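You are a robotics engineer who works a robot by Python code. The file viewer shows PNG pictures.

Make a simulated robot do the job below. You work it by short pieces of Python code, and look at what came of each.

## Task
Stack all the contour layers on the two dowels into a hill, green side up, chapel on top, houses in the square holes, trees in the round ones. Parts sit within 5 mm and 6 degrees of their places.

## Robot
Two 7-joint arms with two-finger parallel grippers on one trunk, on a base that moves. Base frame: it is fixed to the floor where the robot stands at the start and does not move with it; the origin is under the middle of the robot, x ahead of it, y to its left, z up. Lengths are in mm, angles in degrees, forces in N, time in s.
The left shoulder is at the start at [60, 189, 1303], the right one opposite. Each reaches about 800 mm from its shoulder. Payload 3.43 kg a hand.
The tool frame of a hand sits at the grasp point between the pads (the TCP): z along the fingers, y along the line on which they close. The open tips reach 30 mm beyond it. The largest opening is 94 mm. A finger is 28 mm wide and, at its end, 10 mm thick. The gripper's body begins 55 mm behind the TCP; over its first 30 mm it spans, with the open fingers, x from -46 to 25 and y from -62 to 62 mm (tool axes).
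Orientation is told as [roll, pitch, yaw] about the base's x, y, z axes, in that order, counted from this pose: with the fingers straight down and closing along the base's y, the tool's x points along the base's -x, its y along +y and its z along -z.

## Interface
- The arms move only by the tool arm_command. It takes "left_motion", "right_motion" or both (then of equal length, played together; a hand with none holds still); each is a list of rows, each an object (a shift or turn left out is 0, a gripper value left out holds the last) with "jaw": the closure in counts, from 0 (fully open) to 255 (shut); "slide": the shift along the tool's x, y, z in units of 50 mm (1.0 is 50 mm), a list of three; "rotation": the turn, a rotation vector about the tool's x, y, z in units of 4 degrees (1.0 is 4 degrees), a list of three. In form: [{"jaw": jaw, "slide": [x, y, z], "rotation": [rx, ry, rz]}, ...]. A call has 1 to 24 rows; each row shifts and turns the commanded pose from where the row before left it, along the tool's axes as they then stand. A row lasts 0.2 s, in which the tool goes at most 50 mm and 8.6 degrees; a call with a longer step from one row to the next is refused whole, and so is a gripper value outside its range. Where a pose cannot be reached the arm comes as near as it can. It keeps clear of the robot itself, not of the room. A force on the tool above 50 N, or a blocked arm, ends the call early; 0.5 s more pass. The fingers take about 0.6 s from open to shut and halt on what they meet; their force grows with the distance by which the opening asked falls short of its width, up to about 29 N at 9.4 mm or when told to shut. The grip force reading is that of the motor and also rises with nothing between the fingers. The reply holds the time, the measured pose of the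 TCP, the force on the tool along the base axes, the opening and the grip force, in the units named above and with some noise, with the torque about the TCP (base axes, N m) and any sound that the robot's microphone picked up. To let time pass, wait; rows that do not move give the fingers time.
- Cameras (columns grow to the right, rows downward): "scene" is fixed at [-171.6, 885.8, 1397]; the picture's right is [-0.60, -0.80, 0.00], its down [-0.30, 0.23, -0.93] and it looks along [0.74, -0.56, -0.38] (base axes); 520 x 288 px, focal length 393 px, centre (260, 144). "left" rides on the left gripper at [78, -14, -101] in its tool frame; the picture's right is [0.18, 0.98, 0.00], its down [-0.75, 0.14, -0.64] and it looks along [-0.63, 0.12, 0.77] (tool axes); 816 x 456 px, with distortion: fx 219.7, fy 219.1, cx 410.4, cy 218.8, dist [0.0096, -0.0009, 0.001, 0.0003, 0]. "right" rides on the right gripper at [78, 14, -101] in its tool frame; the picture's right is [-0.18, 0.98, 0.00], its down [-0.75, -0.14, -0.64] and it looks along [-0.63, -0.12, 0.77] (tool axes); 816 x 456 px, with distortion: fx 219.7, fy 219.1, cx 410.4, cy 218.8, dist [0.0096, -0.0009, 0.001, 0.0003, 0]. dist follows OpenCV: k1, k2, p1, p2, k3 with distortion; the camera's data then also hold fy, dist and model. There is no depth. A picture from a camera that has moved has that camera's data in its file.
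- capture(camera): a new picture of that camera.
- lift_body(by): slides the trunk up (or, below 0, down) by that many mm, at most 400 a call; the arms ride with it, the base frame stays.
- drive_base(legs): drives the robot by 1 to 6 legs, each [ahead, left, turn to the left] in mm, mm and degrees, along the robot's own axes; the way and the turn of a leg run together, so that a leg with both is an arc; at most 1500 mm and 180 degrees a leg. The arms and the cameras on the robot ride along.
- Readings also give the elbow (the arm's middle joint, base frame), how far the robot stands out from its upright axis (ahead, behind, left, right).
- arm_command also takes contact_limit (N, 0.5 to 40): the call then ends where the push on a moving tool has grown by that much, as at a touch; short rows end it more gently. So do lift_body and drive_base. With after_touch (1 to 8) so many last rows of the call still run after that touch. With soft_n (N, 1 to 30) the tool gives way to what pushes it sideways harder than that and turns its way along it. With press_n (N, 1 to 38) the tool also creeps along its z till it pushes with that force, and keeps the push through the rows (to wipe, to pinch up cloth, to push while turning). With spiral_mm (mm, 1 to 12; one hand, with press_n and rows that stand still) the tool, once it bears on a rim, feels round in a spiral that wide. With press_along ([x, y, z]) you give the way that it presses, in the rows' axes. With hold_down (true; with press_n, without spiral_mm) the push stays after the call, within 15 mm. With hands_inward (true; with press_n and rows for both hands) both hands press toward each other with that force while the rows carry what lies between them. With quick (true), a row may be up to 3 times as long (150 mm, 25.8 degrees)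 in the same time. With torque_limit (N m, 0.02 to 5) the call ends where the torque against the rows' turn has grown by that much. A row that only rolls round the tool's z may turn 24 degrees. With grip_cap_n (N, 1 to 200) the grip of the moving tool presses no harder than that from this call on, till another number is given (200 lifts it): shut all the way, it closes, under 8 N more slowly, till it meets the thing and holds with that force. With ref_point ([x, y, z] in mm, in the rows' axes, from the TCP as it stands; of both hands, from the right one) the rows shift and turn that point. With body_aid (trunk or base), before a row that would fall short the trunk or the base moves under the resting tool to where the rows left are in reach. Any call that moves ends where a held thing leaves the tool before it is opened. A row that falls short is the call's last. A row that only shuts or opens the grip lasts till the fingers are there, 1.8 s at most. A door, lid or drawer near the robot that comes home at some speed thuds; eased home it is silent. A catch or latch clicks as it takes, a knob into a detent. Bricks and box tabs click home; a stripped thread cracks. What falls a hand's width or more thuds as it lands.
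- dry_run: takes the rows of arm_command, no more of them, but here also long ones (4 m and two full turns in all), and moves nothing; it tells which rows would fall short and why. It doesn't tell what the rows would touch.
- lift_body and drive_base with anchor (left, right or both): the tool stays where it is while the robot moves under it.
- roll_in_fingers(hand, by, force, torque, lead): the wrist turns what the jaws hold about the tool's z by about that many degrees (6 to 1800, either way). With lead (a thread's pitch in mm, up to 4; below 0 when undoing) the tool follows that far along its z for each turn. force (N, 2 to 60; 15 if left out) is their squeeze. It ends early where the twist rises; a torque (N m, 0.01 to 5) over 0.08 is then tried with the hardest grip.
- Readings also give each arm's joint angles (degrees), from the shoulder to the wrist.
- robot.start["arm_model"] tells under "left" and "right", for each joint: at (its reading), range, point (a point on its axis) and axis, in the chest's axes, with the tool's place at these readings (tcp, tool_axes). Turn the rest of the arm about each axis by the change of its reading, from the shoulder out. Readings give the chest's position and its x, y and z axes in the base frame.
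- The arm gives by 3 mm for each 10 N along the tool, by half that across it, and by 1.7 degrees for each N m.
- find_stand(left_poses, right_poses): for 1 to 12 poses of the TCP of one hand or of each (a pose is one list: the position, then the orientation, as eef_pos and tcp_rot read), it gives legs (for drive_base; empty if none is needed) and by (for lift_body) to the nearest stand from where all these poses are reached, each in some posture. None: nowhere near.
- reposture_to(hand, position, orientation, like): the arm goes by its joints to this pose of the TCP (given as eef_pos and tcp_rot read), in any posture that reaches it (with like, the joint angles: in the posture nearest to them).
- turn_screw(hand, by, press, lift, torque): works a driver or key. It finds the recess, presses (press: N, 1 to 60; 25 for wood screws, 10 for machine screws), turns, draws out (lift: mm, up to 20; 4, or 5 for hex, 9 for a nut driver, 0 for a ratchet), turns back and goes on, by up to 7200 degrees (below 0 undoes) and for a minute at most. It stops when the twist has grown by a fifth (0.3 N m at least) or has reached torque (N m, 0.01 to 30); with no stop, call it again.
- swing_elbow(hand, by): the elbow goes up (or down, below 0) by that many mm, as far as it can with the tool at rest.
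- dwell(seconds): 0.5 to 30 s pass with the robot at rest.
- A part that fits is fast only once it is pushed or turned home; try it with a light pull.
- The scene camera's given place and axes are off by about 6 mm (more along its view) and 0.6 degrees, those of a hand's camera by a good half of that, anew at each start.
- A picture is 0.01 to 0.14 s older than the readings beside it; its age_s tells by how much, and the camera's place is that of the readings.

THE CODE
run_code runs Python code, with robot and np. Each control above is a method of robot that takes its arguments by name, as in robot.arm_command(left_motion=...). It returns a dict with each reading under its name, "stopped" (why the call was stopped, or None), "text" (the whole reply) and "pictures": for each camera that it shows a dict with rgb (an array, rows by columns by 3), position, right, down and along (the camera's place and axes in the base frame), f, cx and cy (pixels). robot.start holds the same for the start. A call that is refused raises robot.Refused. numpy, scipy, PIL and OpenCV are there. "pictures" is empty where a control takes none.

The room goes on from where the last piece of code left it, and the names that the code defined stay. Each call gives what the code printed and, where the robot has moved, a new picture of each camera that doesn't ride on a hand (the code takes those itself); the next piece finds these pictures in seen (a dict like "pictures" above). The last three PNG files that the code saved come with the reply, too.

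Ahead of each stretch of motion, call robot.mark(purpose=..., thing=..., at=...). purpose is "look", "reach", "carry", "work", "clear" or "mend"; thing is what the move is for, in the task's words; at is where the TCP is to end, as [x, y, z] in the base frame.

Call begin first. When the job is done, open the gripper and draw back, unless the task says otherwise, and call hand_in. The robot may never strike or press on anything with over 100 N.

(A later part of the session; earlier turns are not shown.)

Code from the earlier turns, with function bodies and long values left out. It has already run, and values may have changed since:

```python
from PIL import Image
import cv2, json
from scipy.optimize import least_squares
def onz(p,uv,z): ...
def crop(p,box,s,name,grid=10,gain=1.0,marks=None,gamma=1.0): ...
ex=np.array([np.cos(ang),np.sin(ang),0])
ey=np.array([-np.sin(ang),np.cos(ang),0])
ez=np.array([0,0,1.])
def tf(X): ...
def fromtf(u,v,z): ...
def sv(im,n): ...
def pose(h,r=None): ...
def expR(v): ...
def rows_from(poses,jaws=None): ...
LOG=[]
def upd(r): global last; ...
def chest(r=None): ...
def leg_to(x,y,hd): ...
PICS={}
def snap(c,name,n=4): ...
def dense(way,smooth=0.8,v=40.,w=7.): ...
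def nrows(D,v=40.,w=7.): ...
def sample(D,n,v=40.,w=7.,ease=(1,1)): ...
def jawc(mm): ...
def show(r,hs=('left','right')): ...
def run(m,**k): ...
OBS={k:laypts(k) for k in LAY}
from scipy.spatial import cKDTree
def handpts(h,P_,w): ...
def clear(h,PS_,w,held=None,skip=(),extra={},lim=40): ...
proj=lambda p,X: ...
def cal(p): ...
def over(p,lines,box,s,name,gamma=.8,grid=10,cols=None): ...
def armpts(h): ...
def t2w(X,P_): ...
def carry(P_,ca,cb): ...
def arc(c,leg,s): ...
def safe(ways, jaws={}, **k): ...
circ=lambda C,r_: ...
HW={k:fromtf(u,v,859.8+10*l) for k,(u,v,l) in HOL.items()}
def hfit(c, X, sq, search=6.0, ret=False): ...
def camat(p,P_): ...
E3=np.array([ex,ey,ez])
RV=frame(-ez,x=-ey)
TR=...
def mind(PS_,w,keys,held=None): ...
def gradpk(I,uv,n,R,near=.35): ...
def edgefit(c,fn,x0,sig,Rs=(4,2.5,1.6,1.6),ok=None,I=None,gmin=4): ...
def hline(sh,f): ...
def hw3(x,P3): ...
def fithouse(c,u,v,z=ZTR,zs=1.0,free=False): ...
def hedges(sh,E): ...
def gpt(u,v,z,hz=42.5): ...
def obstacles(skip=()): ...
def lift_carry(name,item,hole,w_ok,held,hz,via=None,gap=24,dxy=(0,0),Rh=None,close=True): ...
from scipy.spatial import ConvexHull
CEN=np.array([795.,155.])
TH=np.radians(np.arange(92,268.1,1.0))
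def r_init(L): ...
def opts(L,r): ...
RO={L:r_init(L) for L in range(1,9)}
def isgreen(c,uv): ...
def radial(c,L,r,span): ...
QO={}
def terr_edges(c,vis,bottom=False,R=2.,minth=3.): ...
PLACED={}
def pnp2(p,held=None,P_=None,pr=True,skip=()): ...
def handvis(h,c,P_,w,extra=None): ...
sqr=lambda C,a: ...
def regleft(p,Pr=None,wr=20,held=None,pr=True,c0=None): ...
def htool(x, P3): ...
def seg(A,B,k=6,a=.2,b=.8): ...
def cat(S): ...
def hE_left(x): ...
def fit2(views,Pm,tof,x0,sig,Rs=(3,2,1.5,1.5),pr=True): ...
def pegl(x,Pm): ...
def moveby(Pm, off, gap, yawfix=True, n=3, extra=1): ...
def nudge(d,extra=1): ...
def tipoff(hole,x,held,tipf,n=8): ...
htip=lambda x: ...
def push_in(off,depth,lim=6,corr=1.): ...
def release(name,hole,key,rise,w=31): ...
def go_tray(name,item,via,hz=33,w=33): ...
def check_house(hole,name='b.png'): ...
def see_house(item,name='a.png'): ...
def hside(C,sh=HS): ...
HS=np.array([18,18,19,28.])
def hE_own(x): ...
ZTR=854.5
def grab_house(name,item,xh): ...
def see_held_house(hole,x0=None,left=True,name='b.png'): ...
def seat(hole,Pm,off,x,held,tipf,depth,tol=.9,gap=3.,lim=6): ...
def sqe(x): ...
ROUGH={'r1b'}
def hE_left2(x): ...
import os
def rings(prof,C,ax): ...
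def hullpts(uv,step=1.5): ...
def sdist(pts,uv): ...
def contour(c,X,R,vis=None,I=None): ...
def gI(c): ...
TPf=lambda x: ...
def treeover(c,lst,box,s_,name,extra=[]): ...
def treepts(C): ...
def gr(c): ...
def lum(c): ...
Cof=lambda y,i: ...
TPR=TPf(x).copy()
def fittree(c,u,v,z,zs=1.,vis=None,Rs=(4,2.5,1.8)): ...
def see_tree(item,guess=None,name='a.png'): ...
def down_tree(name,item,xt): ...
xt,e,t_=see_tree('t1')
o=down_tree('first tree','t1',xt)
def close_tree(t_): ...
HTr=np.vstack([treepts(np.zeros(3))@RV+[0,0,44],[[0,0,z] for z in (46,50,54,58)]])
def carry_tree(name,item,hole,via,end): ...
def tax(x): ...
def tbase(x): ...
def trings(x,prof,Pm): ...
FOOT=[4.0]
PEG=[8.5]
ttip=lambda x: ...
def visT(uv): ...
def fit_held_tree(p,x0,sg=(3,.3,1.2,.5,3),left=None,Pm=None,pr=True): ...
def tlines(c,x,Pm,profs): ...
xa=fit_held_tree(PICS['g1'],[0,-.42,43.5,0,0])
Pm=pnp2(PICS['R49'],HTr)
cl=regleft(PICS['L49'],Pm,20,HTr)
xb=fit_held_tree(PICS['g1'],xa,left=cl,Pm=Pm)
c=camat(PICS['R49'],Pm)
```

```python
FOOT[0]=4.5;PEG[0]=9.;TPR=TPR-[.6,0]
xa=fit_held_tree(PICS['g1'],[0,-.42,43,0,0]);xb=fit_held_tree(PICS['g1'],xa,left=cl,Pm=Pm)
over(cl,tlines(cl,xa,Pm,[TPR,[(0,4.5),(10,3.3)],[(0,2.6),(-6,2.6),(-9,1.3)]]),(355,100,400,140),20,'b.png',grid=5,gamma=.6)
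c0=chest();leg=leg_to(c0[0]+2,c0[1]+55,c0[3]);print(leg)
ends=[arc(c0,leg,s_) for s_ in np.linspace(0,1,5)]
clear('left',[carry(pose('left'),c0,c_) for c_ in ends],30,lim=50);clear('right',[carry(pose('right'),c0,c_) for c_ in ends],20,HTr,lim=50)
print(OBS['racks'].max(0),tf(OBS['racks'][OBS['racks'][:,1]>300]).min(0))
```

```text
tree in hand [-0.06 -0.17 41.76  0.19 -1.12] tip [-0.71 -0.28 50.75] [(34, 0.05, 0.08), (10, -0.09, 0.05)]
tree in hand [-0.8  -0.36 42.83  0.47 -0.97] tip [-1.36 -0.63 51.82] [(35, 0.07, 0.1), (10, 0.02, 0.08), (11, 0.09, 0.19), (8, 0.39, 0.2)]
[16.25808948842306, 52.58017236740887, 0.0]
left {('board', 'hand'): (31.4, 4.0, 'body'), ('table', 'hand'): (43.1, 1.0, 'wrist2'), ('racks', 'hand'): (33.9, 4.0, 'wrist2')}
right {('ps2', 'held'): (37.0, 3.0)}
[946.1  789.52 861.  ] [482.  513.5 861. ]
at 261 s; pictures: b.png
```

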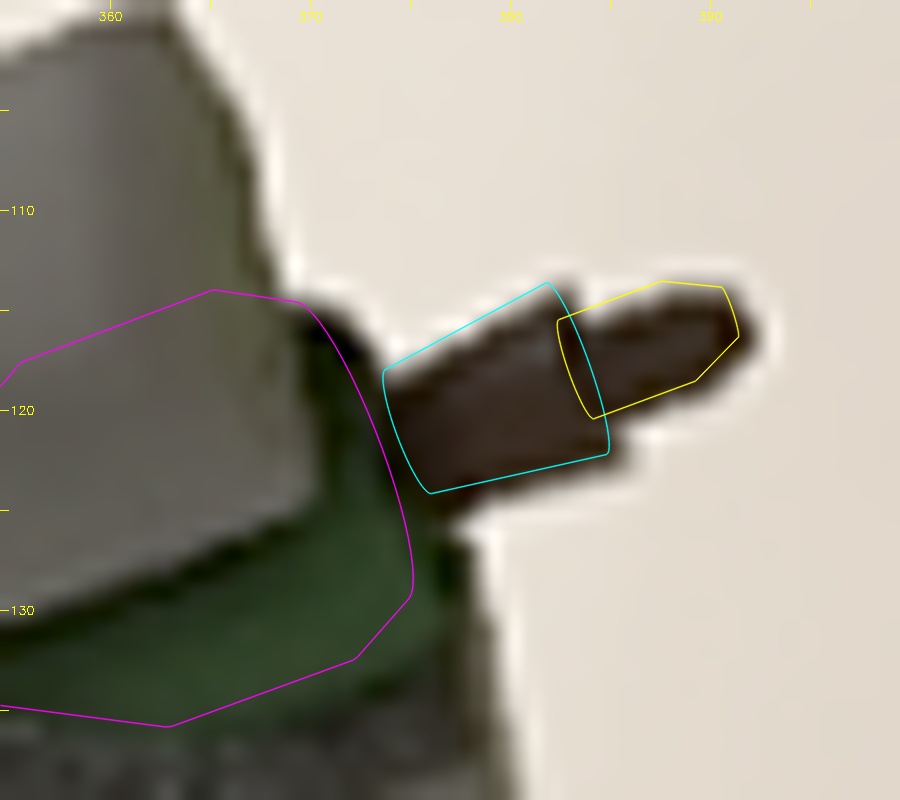

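```python
seenb=[]
for l in LOG:
    b=tuple(np.round(l['robot x, y, heading'],0)) if 'robot x, y, heading' in l else None
    if b and (not seenb or np.abs(np.array(b)-seenb[-1]).max()>3):seenb.append(b)
print(seenb)
crop(PICS['S31'],(250,160,520,288),4,'a.png',gamma=.5,grid=10);crop(PICS['R39'],(440,0,816,330),3,'b.png',gamma=.6)
```

```text
[(np.float64(145.0), np.float64(315.0), np.float64(-25.0)), (np.float64(205.0), np.float64(213.0), np.float64(15.0))]
at 261 s; pictures: a.png, b.png
```

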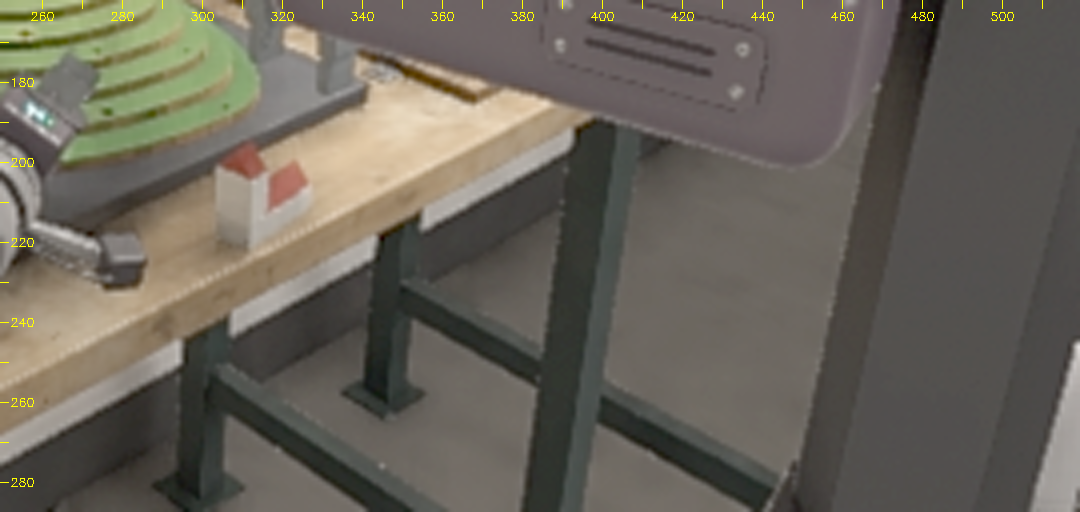

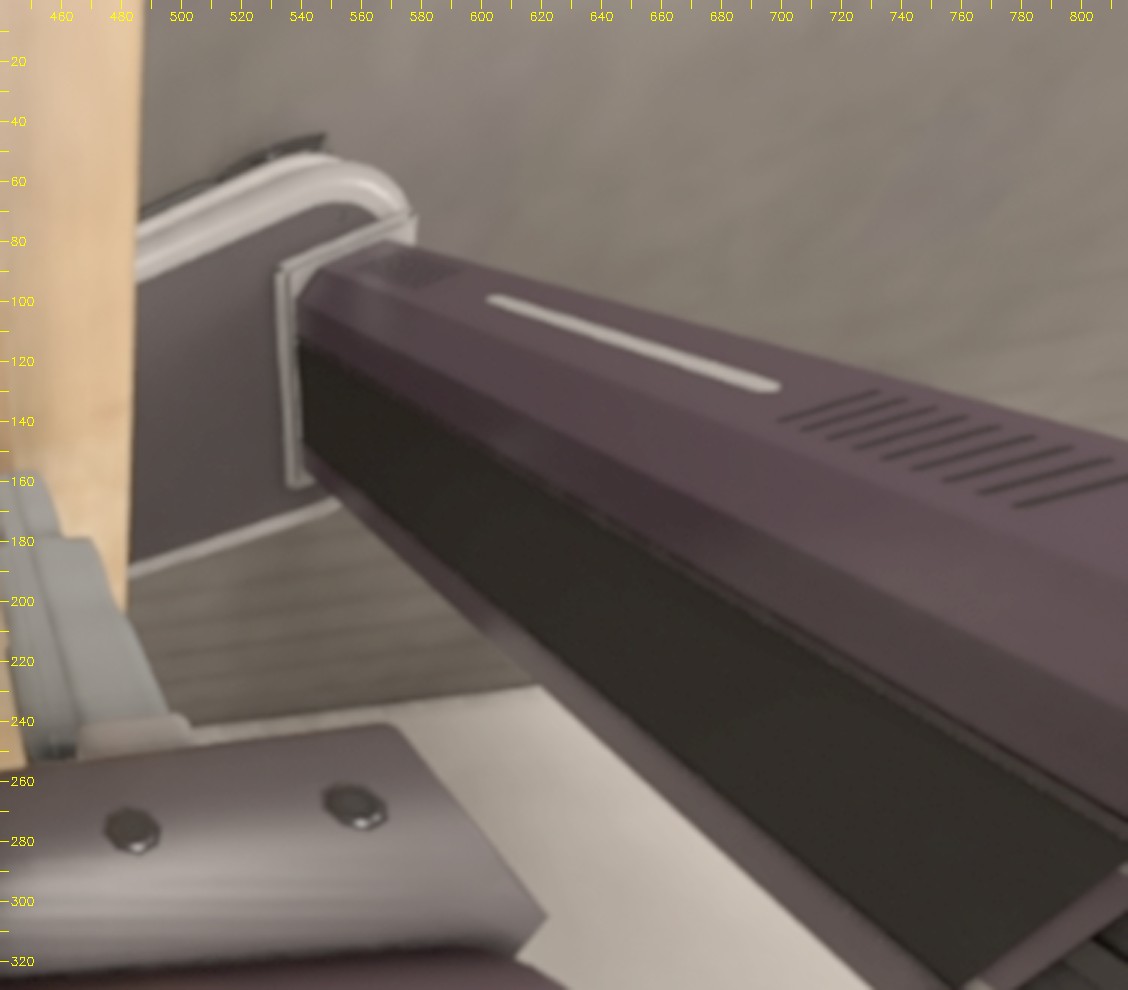

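```python
XTr=xb.copy()
robot.mark(purpose='carry',thing='first tree',at=list(HW['r1b']+ez*43))
r=upd(robot.drive_base(legs=[leg]));show(r)
p=snap('right','R50',8);Pm=pnp2(p,HTr);pl=snap('left','L50',10);cl=regleft(pl,Pm,20,HTr)
crop(pl,(300,0,600,280),3,'b.png',grid=10,gamma=.7)
```

```text
t 262.7 stopped None chest [208.3, 272.3, 1304.3]
  left [533.1, 411.5, 938.3] uvz [552.57 384.97 938.3 ] [-87.8, -29.9, 31.9] F [-0.5, 0.1, 0.3] None T [-0.02, 0.0, -0.06] w 30.1 0.0 q [13.9, 71.8, 62.1, 54.6, -85.8, -88.6, 51.3]
  right [603.2, 273.0, 1001.0] uvz [ 615.82  243.21 1001.  ] [0.1, 0.1, 92.8] F [0.8, 0.3, -0.3] None T [-0.06, 0.0, -0.05] w 19.7 28.9 q [-15.0, 24.8, 49.5, 90.3, 0.1, 15.4, -62.7]
pnp2 425 edge med 0.09 shift [ 1.39 -1.99 -0.47] rot [-0.    0.2   0.09] sd [0.13 0.14 0.1 ] {'r4': [0.4, 0.0], 'r5': [0.0, -0.1], 'r7': [0.5, 0.0]}
left reg 281 [ 0.62 -1.07  1.1   0.08  0.07 -0.02] med 0.14 sil [-0.1  0.1 -0.   0.1  0.1]
at 263 s; pictures: scene, b.png
```

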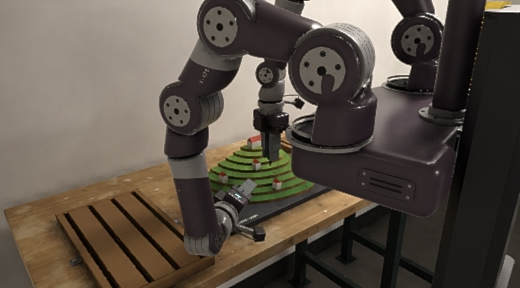

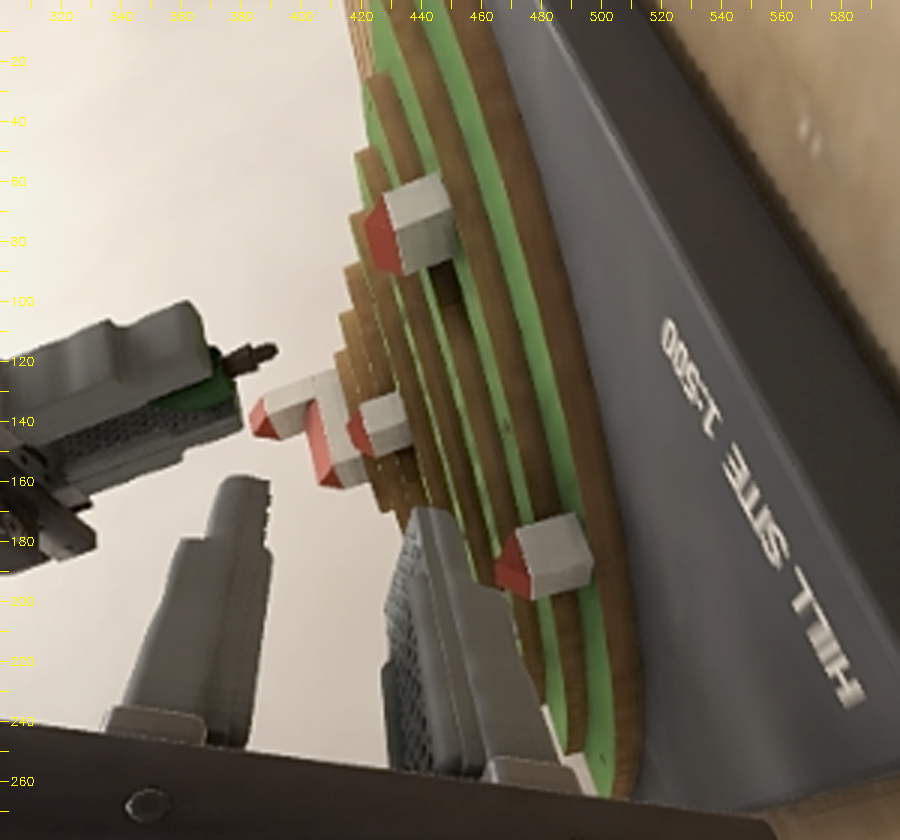

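```python
OFFS=fromtf(.9,-1.2,-1.)
def hoverT(hole,gap=19): return HW[hole]-OFFS+ez*(52+gap)+fromtf(-.5,-1,0),RV
hv=hoverT('r1b')
m,PS=safe({'right':[(fromtf(690,325,998),RV),(fromtf(738,384,972),RV),hv]},smooth=.6,v=38,w=6)
clear('right',PS['right'],20,HTr,lim=45,extra={'larm':armpts('left')})
r=run(m)
def see_held_tree(hole,x,name='b.png',fitleft=False):
    p=snap('right','tmpR',10);Pm=pnp2(p,HTr);c=camat(p,Pm);a=hfit(c,HW[hole],False,4)
    print('hole seen at',tf(a['X']-HW[hole])[0][:2].round(2),round(a['con']),round(a['rms'],1),round(a['r'],2))
    over(c,tlines(c,x,Pm,[TPR,[(0,4.5),(1,4.4)]])+[circ(HW[hole],3.35)],(385,140,440,222),9,'a.png',grid=5,gamma=.6)
    pl=snap('left','tmpL',12);cl=regleft(pl,Pm,20,HTr);uv=proj(cl,(t2w(ttip(x),Pm)[0]+HW[hole])/2)[0].astype(int);uv[1]=max(uv[1],22)
    over(cl,tlines(cl,x,Pm,[TPR,[(0,4.5),(10,3.3)],[(0,2.6),(-6,2.6),(-9,1.3)]])+[circ(HW[hole],3.35)],(uv[0]-32,uv[1]-20,uv[0]+18,uv[1]+25),16,name,gamma=.6,grid=5)
    sv(np.hstack([np.array(Image.open('a.png'))[:720],cv2.copyMakeBorder(np.array(Image.open(name)),0,720,0,0,0)[:720]]),name);os.remove('a.png')
    off=tf(t2w(ttip(x),Pm)-HW[hole])[0];print('tip - hole',off.round(2));return Pm,off,a
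if not r['stopped']:Pm,off,a=see_held_tree('r1b',XTr);crop(PICS['tmpR'],(200,0,650,260),2,'c.png',gamma=.8)
```

```text
right {('hill1', 'hand'): (42.8, 8.0, 'f2'), ('hill2', 'hand'): (33.0, 8.0, 'f2'), ('hill3', 'hand'): (38.7, 8.0, 'f2'), ('ps2', 'held'): (39.6, 0.0), ('ps3', 'hand'): (38.4, 5.5, 'f1'), ('ps3', 'held'): (23.0, 4.5), ('hill3', 'held'): (39.9, 5.5), ('hill2', 'held'): (20.6, 7.5), ('hill1', 'held'): (14.9, 8.0), ('board', 'held'): (26.4, 8.0), ('table', 'held'): (43.8, 8.0)}
t 264.6 stopped None chest [207.8, 269.4, 1304.2]
  right [725.5, 427.9, 940.7] uvz [745.54 391.95 940.7 ] [0.1, 0.0, 92.8] F [0.1, 0.6, -0.4] None T [0.0, -0.03, -0.01] w 19.7 28.9 q [-23.4, 71.7, 21.0, 41.9, 0.0, 45.3, -54.3]
  >> right joints allow a turn about the tool's z of: [220.0, -110.0]
pnp2 42 edge med 0.2 shift [-12.53  -3.07  -1.59] rot [ 0.01 -0.02  3.34] sd [2.29 0.73 0.68] 
hole seen at [-2.92  4.03] -9 1.8 5.96
left reg 289 [ 0.48 -0.87  0.86  0.09  0.07 -0.04] med 0.13 sil [-0.3 -0.1 -0.1 -0.   0.1]
tip - hole [-13.52  -4.72  17.49]
at 265 s; pictures: scene, b.png, c.png
```

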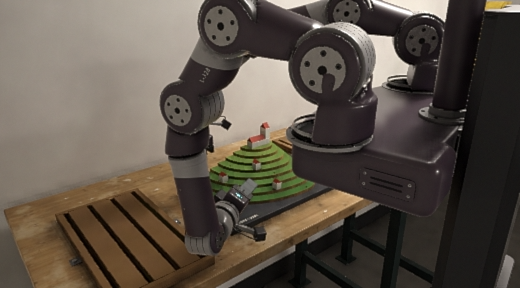

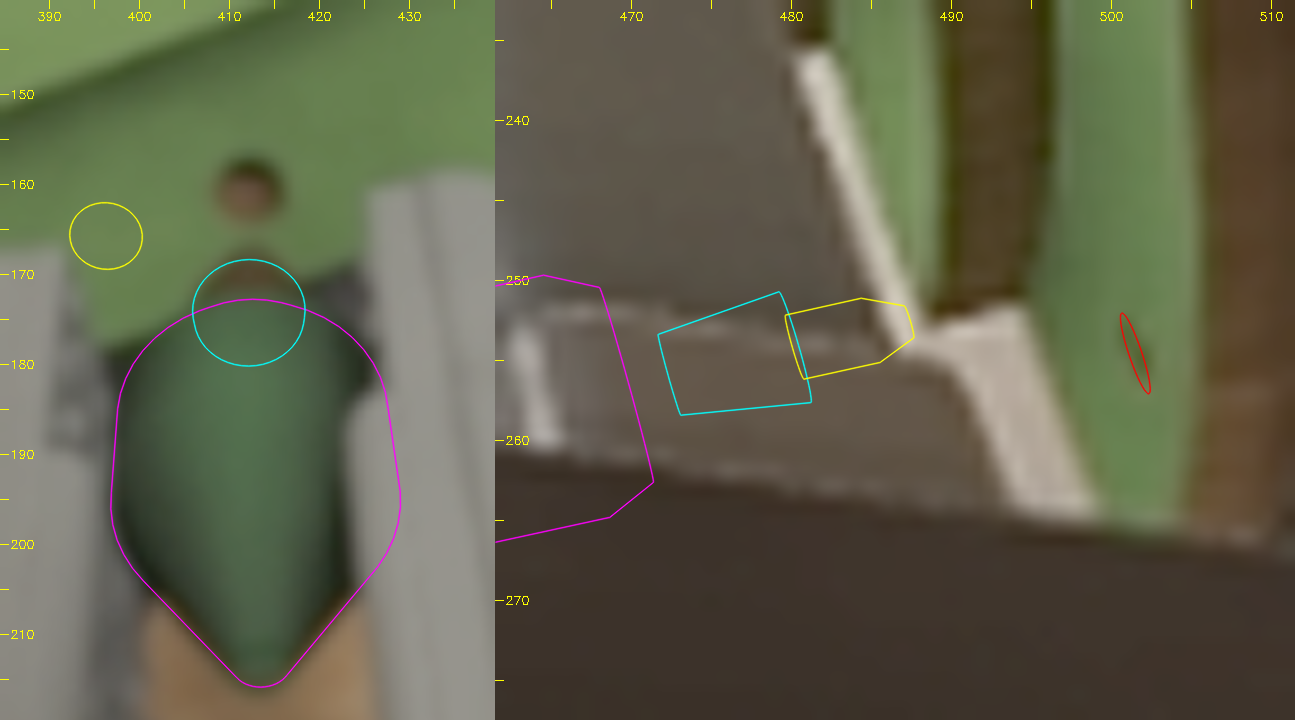

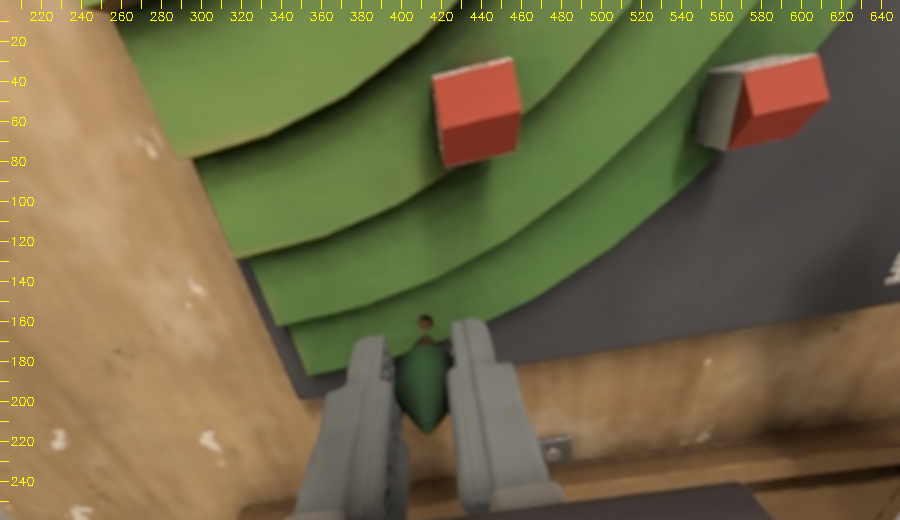

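```python
p=PICS['tmpR'];PICS['R51']=p;P0=pose('right');Pe=(P0[0]+OFFS,P0[1]);c=camat(p,Pe)
a=hfit(c,HW['r1b'],False,4);print(tf(a['X']),a)
for k in('s3','s1'):
    u,v,z=tf(HW[k])[0];x,e,q=fithouse(c,u,v,z,zs=2);print(k,(x[:3]-[u,v,z]).round(2),round(e,2))
X,n,tg,wt=terr_edges(c,handvis('right',c,Pe,20,[OBS[k] for k in PLACED.values()]+[t2w(HTr,Pe)]),R=3);print(len(X),np.c_[tf(X),(proj(c,X)*n).sum(1)-tg].round(1)[::3])
print('tip - hole',tf(t2w(ttip(XTr),Pe)-a['X']))
over(c,[opts(L,RO[L]) for L in range(1,6)]+hline(HS,lambda P3:HW['s3']+P3@E3)+hline(HS,lambda P3:HW['s1']+P3@E3)+[circ(a['X'],3.35)],(250,0,630,210),4,'a.png',gamma=.8,cols=[(255,0,255)]*20)
```

```text
[[746.94 394.6  869.8 ]] {'X': array([726.77, 430.62, 869.8 ]), 'r': np.float64(3.103027071470548), 'blur': np.float64(1.238045968244858), 'yaw': np.float64(0.0), 'con': np.float64(38.41243736157583), 'rms': np.float64(2.165426062282068), 'mpp': np.float64(0.8841196907710546)}
s3 [ 0.54 -1.3   3.51] 0.43
s1 [ 0.01 -0.63 -1.46] 0.37
41 [[692.9 384.3 869.8  -2.5]
 [680.  380.6 869.8  -0.8]
 [667.7 375.5 869.8   1.6]
 [656.4 368.5 869.8   2.1]
 [618.  332.  869.8   2.3]
 [751.6 378.3 879.8   2.5]
 [692.4 356.3 879.8   1.8]
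 [682.1 350.5 879.8   2. ]
 [672.4 343.8 879.8   2.1]
 [663.1 336.5 879.8   1.8]
 [651.4 326.2 879.8   2.3]
 [702.5 329.  889.8   2.1]
 [693.7 323.6 889.8   2.4]
 [685.3 317.7 889.8   2.3]]
tip - hole [[ 0.04 -2.49 18.08]]
at 265 s; pictures: a.png
```

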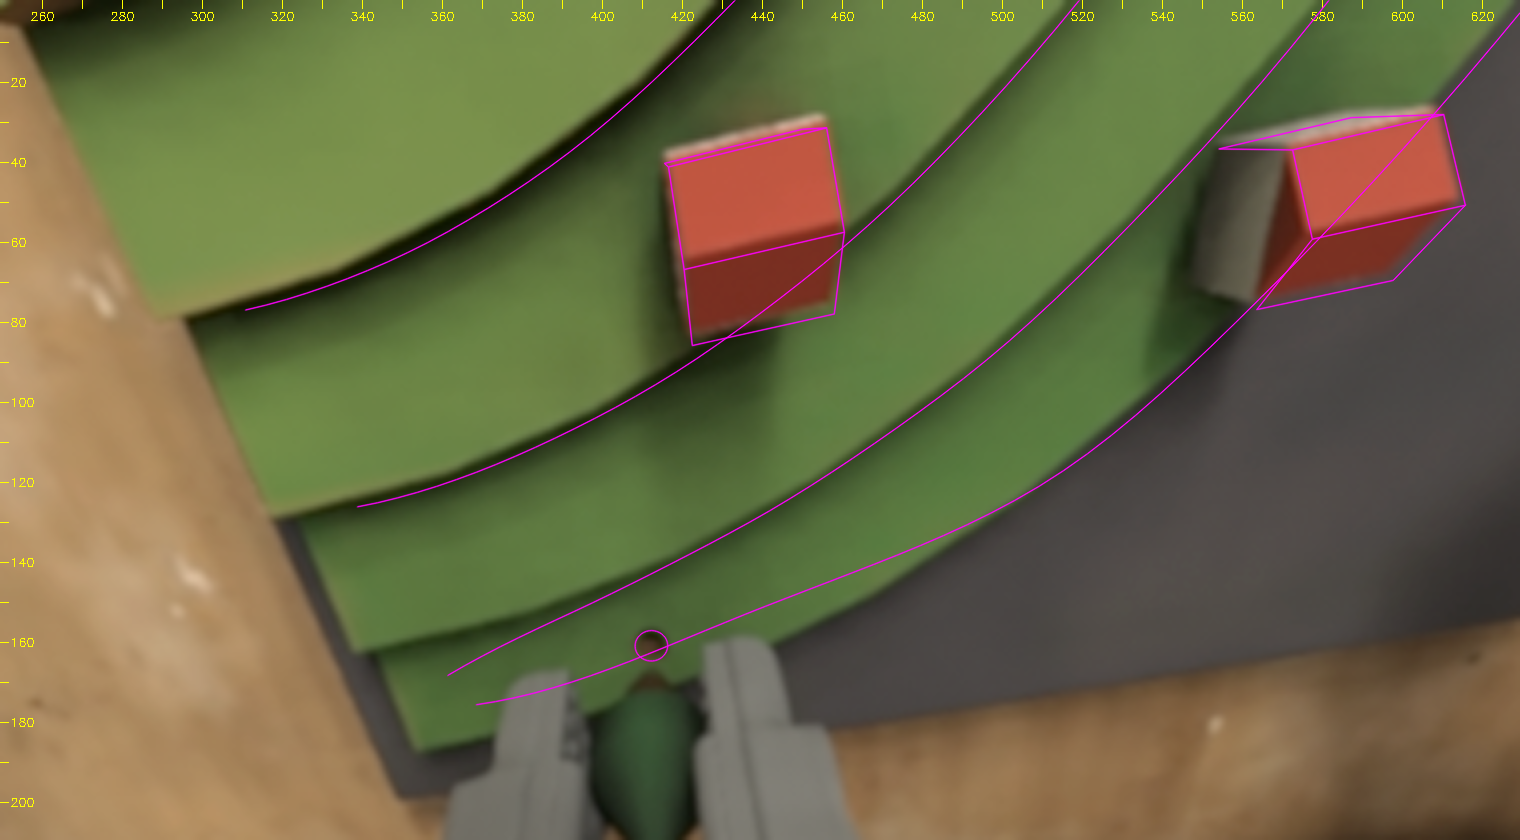

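```python
for L,a_ in((1,128),(2,116)):QO[L]=QO[L]&(np.degrees(TH)>a_)
def pnp2(p,held=None,P_=None,pr=True,skip=()):
    P0=pose('right',p['r']);P_=P_ or (P0[0]+OFFS,P0[1]);w=p['r']['right_grip_width']
    def P2(x):return P_[0]+x[:3],expR(np.radians(x[3:]))@P_[1]
    x=np.zeros(6);soft=lambda e:np.sign(e)*np.sqrt(2*.49*(np.sqrt(1+e*e/.49)-1))
    for it,R in enumerate((5.5,2.5,1.6,1.6)):
        c=camat(p,P2(x));vis=handvis('right',c,P2(x),w,[OBS['chapel']]+[OBS[k] for k in PLACED.values()]+([t2w(held,P2(x))] if held is not None else []))
        X,n,tg,wt=terr_edges(c,vis,R=R,minth=R+1.5)
        if it in(0,2):
            HX=[];HU=[];hw_=[];nm=[]
            for k in HW:
                if k in PLACED or k in skip or k in ROUGH:continue
                uv=proj(c,circ(HW[k],7 if k[0]=='s' else 4.5)[::5])
                if uv.min()<2 or uv[:,0].max()>813 or not vis(uv).all():continue
                a=hfit(c,HW[k],k[0]=='s',5 if it==0 else 1.5)
                if a and a['con']>20 and a['rms']<a['con']*(.1 if k[0]=='s' else .06) and a['mpp']<1.9:HX.append(HW[k]);HU.append(proj(c,a['X'])[0]);hw_.append(1/(.3 if k[0]=='s' else .15));nm.append(k)
        def rs(x):
            c=camat(p,P2(x));r=[soft(((proj(c,X)*n).sum(1)-tg)*wt/.45),x[:3]/[2,2,1.5],x[3:]/.15]
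            if HX:r.append(soft(((proj(c,np.array(HX))-HU)*np.array(hw_)[:,None]).ravel()))
            return np.concatenate(r)
        s=least_squares(rs,x);x=s.x
    c=camat(p,P2(x));e=(proj(c,X)*n).sum(1)-tg;sd=np.sqrt(np.diag(np.linalg.inv(s.jac.T@s.jac)))
    if pr:print('pnp2',len(X),'edge med',np.median(abs(e)).round(2),'shift',tf(P2(x)[0]-P0[0])[0].round(2),'rot',x[3:].round(2),'sd',sd[:3].round(2),dict(zip(nm,(proj(c,np.array(HX))-HU).round(1).tolist())) if HX else '')
    return P2(x)
P51=pnp2(PICS['R51'],HTr,P_=(Pe[0]+fromtf(-.2,1.3,0),Pe[1]));c51=camat(PICS['R51'],P51)
vis=handvis('right',c51,P51,20,[OBS[k] for k in PLACED.values()]+[t2w(HTr,P51)]);deg=np.degrees(TH)
for L,a_,guess_ in((1,128,None),(2,116,None)):
    sel=deg<=a_+3;r=RO[L].copy()
    pix={1:[(358,187),(383,181),(445,160),(465,150),(500,129)],2:[(345,161),(390,149),(420,137),(450,121)]}[L]
    W=tf(onz(c51,np.array(pix,float),859.8+10*L))[:,:2]-CEN;th=np.arctan2(W[:,1],W[:,0]);rr_=np.linalg.norm(W,axis=1)
    k=deg>a_;r[~k]=np.interp(TH[~k],np.r_[th,TH[k][0]],np.r_[rr_,r[k][0]])
    for span in(4,2):
        a,w=radial(c51,L,r,span);w=w*vis(proj(c51,opts(L,a)))*sel;ok=w>0
        co=np.polyfit(np.r_[TH[ok],TH[k][:6]],np.r_[a[ok],RO[L][k][:6]],4);r[~k]=np.polyval(co,TH[~k])
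    print(L,ok.sum(),np.abs(a-r)[ok].max().round(2));RO[L]=r;QO[L]=QO[L]|(ok&(abs(a-r)<.35))
P51=pnp2(PICS['R51'],HTr,P_=P51);c51=camat(PICS['R51'],P51);a=hfit(c51,HW['r1b'],False,4);HW['r1b']=a['X'];print(tf(a['X']))
off=tf(t2w(ttip(XTr),P51)-HW['r1b'])[0];print(off)
over(c51,[opts(L,RO[L]) for L in range(1,6)]+hline(HS,lambda P3:HW['s3']+P3@E3)+hline(HS,lambda P3:HW['s1']+P3@E3)+[circ(a['X'],3.35)],(250,0,630,210),4,'a.png',gamma=.8,cols=[(255,0,255)]*20)
```

```text
pnp2 23 edge med 0.14 shift [-0.68 -0.65 -1.02] rot [-0.02  0.03 -0.02] sd [0.77 0.42 0.68] 
code128:12: RuntimeWarning: divide by zero encountered in divide
  mpp=1/np.linalg.norm(proj(c,opts(L,rr_+.5))-proj(c,opts(L,rr_-.5)),axis=1)
1 19 0.32
2 28 0.26
pnp2 53 edge med 0.16 shift [-0.42 -0.6  -0.63] rot [0.04 0.01 0.01] sd [0.62 0.31 0.49] 
[[745.61 395.4  869.8 ]]
[ 0.02 -2.68 18.45]
at 265 s; pictures: a.png
```

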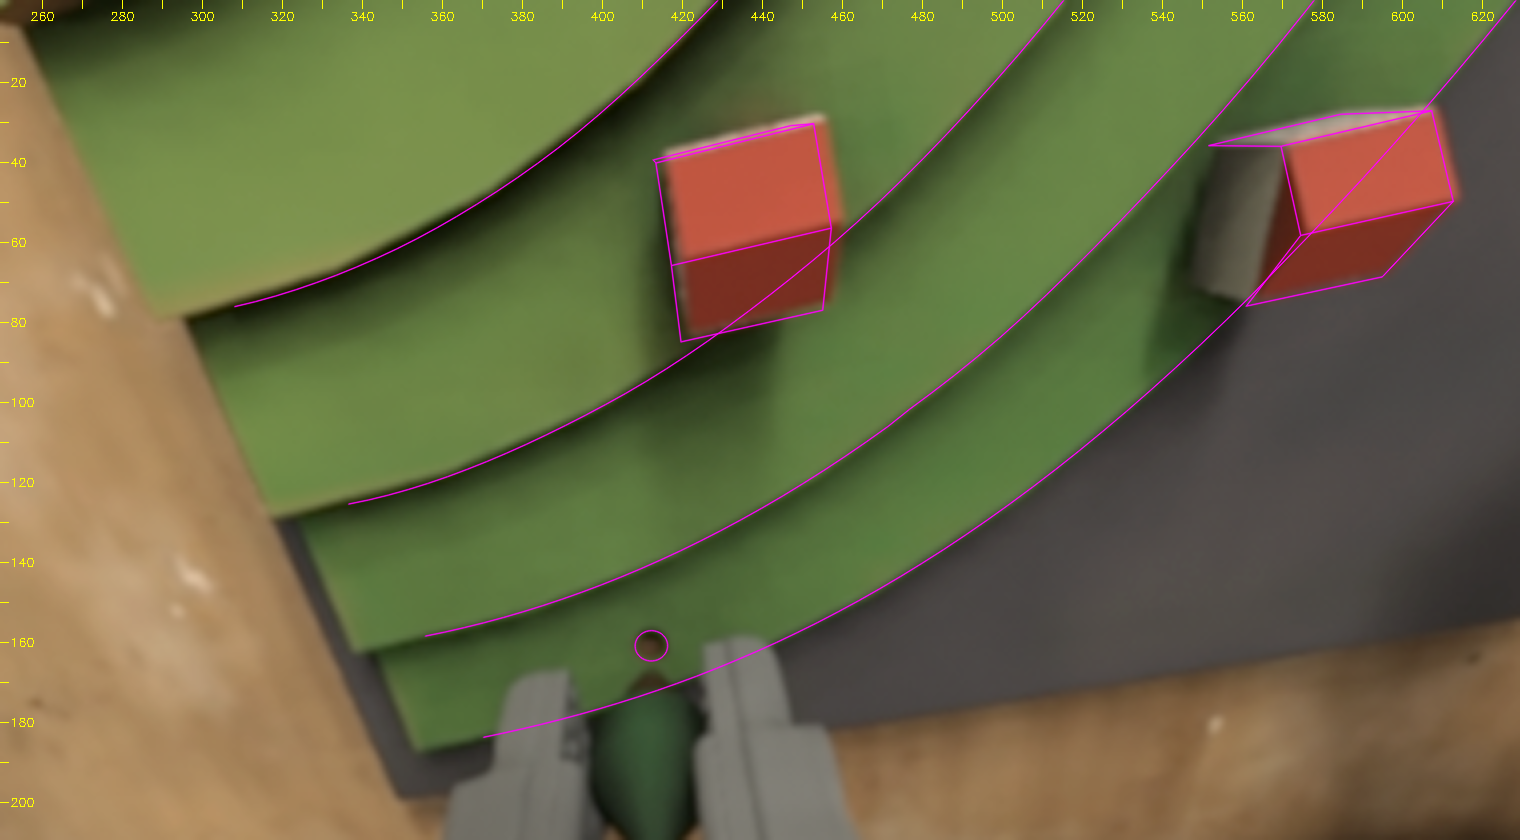

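```python
r=moveby(P51,(0.,-2.55,18.2),3.,yawfix=False)
p=snap('right','R52',10);P0=pose('right');Pe=(P0[0]+fromtf(-.4,-.6,-.9),P0[1]);c=camat(p,Pe)
def arcfit(c,X,angs=np.arange(195,346,10),R=3):
    A=np.radians(angs);D_=np.outer(np.cos(A),ex)+np.outer(np.sin(A),ey);Tn=np.cross(ez,D_)
    x,e,q=edgefit(c,lambda x:(X+fromtf(x[0],x[1],0)+D_*3.2,Tn),[0,0],[3,3],Rs=(R,2,1.5),I=(c['rgb'][...,1]-.6*c['rgb'][...,0].astype(np.float32))[...,None].astype(np.float32),gmin=2)
    return X+fromtf(*x,0),e
X,e=arcfit(c,HW['r1b']);print(tf(X-HW['r1b']),e,'tip - hole',tf(t2w(ttip(XTr),Pe)-X))
X1,e=arcfit(c51,HW['r1b']);print('check on last picture',tf(X1-HW['r1b']))
over(c,tlines(c,XTr,Pe,[[(0,4.5),(1,4.4)],[(0,2.6),(-6,2.6),(-9,1.3)]])+[circ(X,3.35)],(395,150,430,190),20,'a.png',grid=5,gamma=.6)
pl=snap('left','tmpL',12);cl=regleft(pl,Pe,20,HTr);over(cl,tlines(cl,XTr,Pe,[[(0,4.5),(10,3.3)],[(0,2.6),(-6,2.6),(-9,1.3)]])+[circ(X,3.35)],(480,238,515,270),22,'b.png',gamma=.6,grid=5)
```

```text
t 265.9 stopped None chest [207.8, 269.5, 1304.2]
  right [725.2, 432.6, 925.7] uvz [745.47 396.66 925.7 ] [0.1, 0.0, 92.8] F [-0.1, 0.0, 0.1] None T [-0.01, 0.0, 0.02] w 19.7 29.5 q [-23.7, 75.3, 19.6, 39.4, 0.0, 45.5, -54.0]
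  >> right joints allow a turn about the tool's z of: [220.0, -110.0]
[[-0.1   1.47  0.  ]] 0.04911701160649782 tip - hole [[0.1  0.54 3.18]]
check on last picture [[0.02 0.02 0.  ]]
left reg 314 [ 0.7  -0.67  0.76  0.11  0.02 -0.04] med 0.12 sil [-0.2  0.   0.   0.1  0.2]
at 266 s; pictures: scene, a.png, b.png
```

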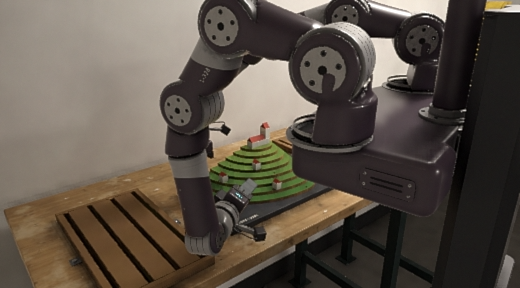

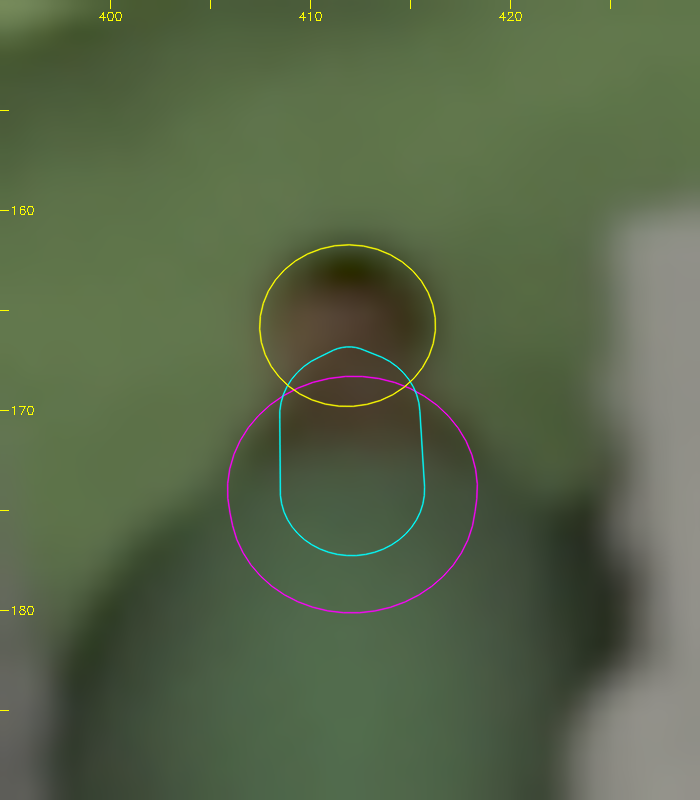

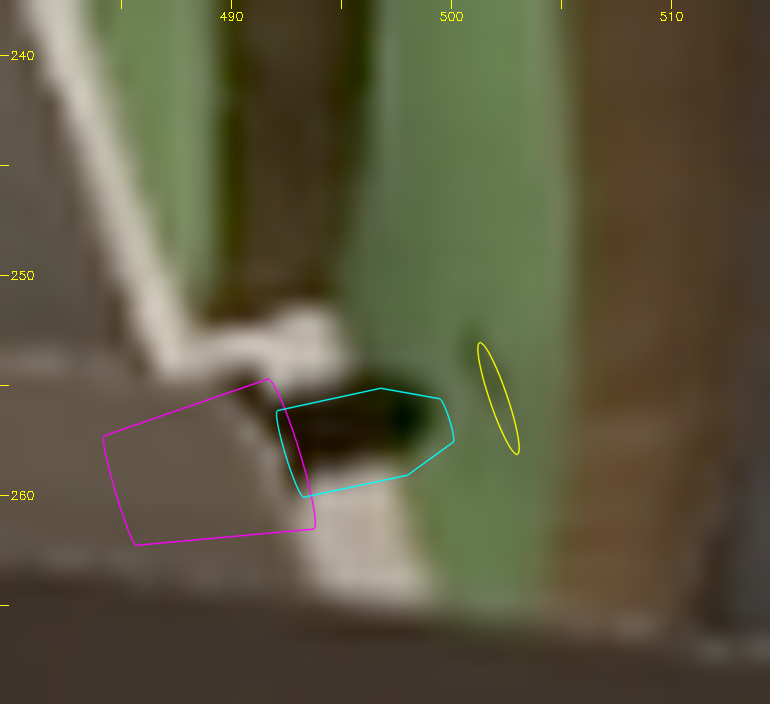

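```python
r=push_in(np.array([.1,.35,3.5]),9.2)
p=snap('right','tmpR',8);Pe=(pose('right')[0]+fromtf(-.4,-1.2,-.9),pose('right')[1]);c=camat(p,Pe);print(tf(t2w(ttip(XTr),Pe)-HW['r1b']))
over(c,tlines(c,XTr,Pe,[TPR,[(0,4.5),(1,4.4)]]),(385,150,440,222),10,'a.png',grid=5,gamma=.6)
pl=snap('left','tmpL',12);cl=regleft(pl,Pe,20,HTr);over(cl,[circ(HW['r1b'],3.35)],(480,238,515,270),22,'b.png',gamma=.6,grid=5)
```

```text
t 267.2 stopped None chest [207.9, 269.5, 1304.1]
  right [726.3, 431.5, 914.8] uvz [746.51 395.51 914.8 ] [0.1, 0.0, 92.8] F [0.5, -0.1, 0.3] None T [0.01, 0.02, 0.0] w 19.7 29.2 q [-23.6, 77.8, 18.8, 37.8, 0.0, 45.5, -54.1]
  >> right joints allow a turn about the tool's z of: [220.0, -110.0]
[[ 1.04  0.26 -7.72]]
left reg 306 [ 0.6  -0.59  0.7   0.12  0.02 -0.04] med 0.12 sil [-0.2  0.1  0.   0.   0.1]
at 267 s; pictures: scene, a.png, b.png
```

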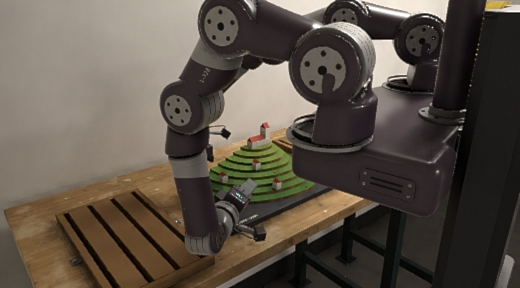

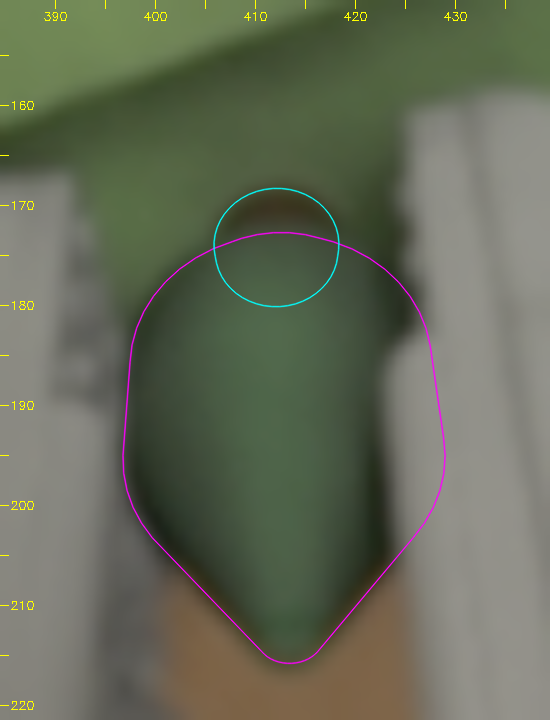

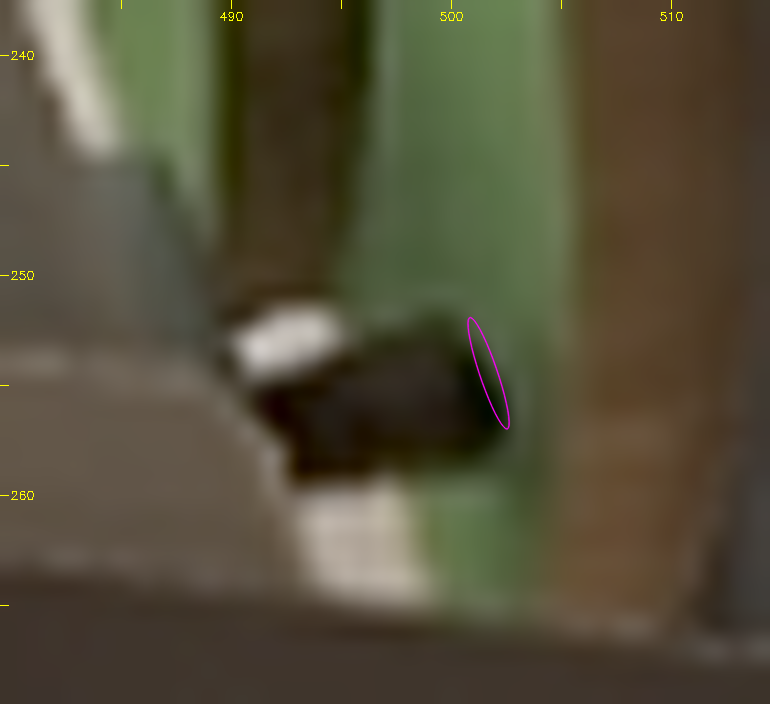

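```python
def check_tree(hole,Pm=None,name='b.png'):
    p=snap('right','chk'+hole,8);Pm=Pm or pnp2(p);c=camat(p,Pm);u,v,z=tf(HW[hole])[0]
    x0=np.array([u,v,z,0,0.]);x=x0.copy();ax=lambda y:expR(np.radians(y[3]*ex+y[4]*ey))@ez;f=lambda y:rings(TPR,fromtf(*y[:3]),ax(y))
    for R in (3,2,1.5):
        pts,w=contour(c,f(x),R);s=least_squares(lambda y:np.r_[sdist(pts,proj(c,f(y)))*w/.4,(y-x0)/[.7,.7,1.5,4,4]],x,loss='soft_l1');x=s.x
    print('tree - hole',(x-x0).round(2),len(pts))
    uv=proj(c,HW[hole]+ez*24)[0].astype(int);treeover(c,[(HW[hole],ez)],(uv[0]-40,uv[1]-40,uv[0]+40,uv[1]+40),7,name,[circ(HW[hole],4.5)])
r=release('first tree','r1b','t1',42,w=33)
if not r['stopped']:
    check_tree('r1b',(pose('right')[0]+fromtf(-.4,-1.2,-.9),pose('right')[1]))
    r=go_tray('second tree','t5',[(728,350,985),(672,170,1000),(622,-30,965)],hz=36,w=37)
    if r and not r['stopped']:xt,e,t_=see_tree('t5')
```

```text
t 268.5 stopped None chest [207.4, 269.3, 1304.1]
  right [725.3, 430.3, 957.0] uvz [745.45 394.36 957.  ] [0.0, 0.0, 92.8] F [0.0, 0.5, 0.0] None T [-0.04, 0.01, 0.01] w 33.8 0.0 q [-23.5, 69.3, 21.1, 43.3, 0.0, 46.1, -54.2]
  >> right joints allow a turn about the tool's z of: [220.0, -110.0]
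tree - hole [-0.29 -4.35  5.17 -2.11 -2.84] 63
clear [19. 20. 34. 40. 47. 29. 29. 41. 42. 42. 48. 59. 63. 32. 17. 14.] 112
t 272.6 stopped None chest [209.4, 267.2, 1304.0]
  right [623.8, -35.2, 932.0] uvz [621.34 -65.63 932.  ] [0.0, -0.2, 93.0] F [0.8, 0.3, 0.4] None T [0.02, 0.02, 0.01] w 36.1 0.1 q [38.8, 38.1, 50.8, 81.3, 1.2, 9.8, -117.8]
  >> right joints allow a turn about the tool's z of: [290.0, -50.0]
t5 [621.42 -66.76 855.3    0.16  -0.12] 0.06 64 in tool [ 1.4  -0.08 76.69]
at 273 s; pictures: scene, b.png, a.png
```

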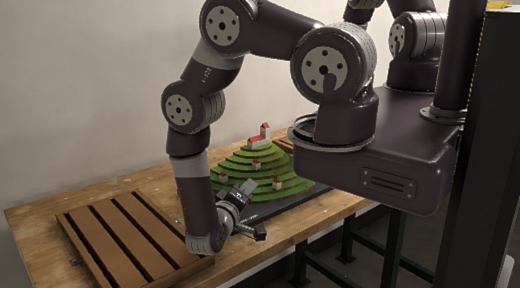

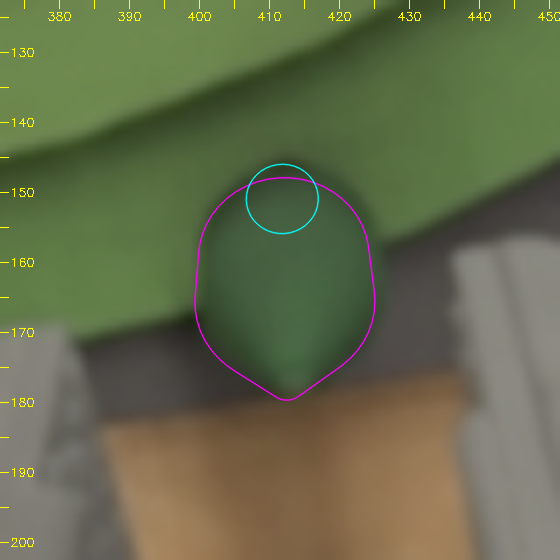

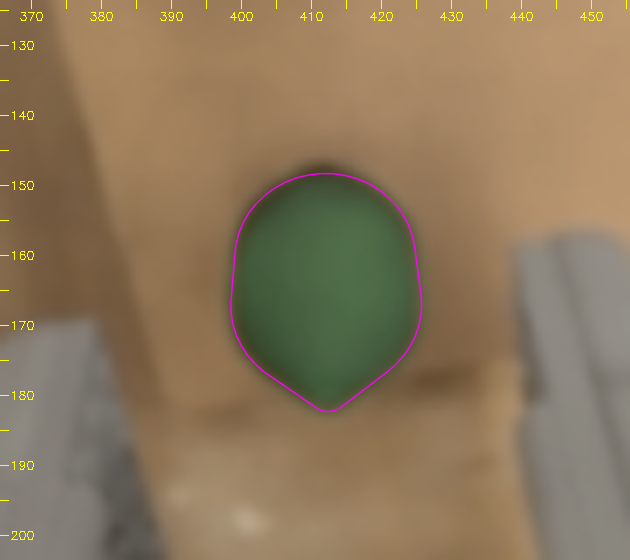

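```python
def side_tree(hole,name='b.png'):
    pl=snap('left','tmpL',12);cl=regleft(pl,pr=False);uv=proj(cl,HW[hole]+ez*20)[0].astype(int);uv[1]=max(uv[1],22)
    L_=[]
    for pr_ in (TPR,[(0,4.5),(13,3.2)]):
        X=rings(pr_,HW[hole],ez);H=ConvexHull(proj(cl,X)).vertices;L_.append(X[np.r_[H,H[0]]])
    over(cl,L_,(uv[0]-30,uv[1]-22,uv[0]+30,uv[1]+22),14,name,gamma=.6,grid=5)
side_tree('r1b')
o=down_tree('second tree','t5',xt)
```

```text
t 273.7 stopped None chest [209.5, 267.1, 1303.9]
  right [622.6, -35.9, 898.2] uvz [620.1  -66.27 898.2 ] [0.2, -0.3, 92.8] F [0.6, -0.2, -0.4] None T [-0.01, 0.0, 0.02] w 30.4 0.0 q [39.2, 44.8, 50.9, 76.5, 1.4, 7.9, -118.3]
  >> right joints allow a turn about the tool's z of: [290.0, -50.0]
t5 [622.13 -66.8  855.66  -0.14  -0.2 ] 0.1 75 in tool [ 0.75 -2.17 42.53]
at 274 s; pictures: scene, b.png, a.png
```

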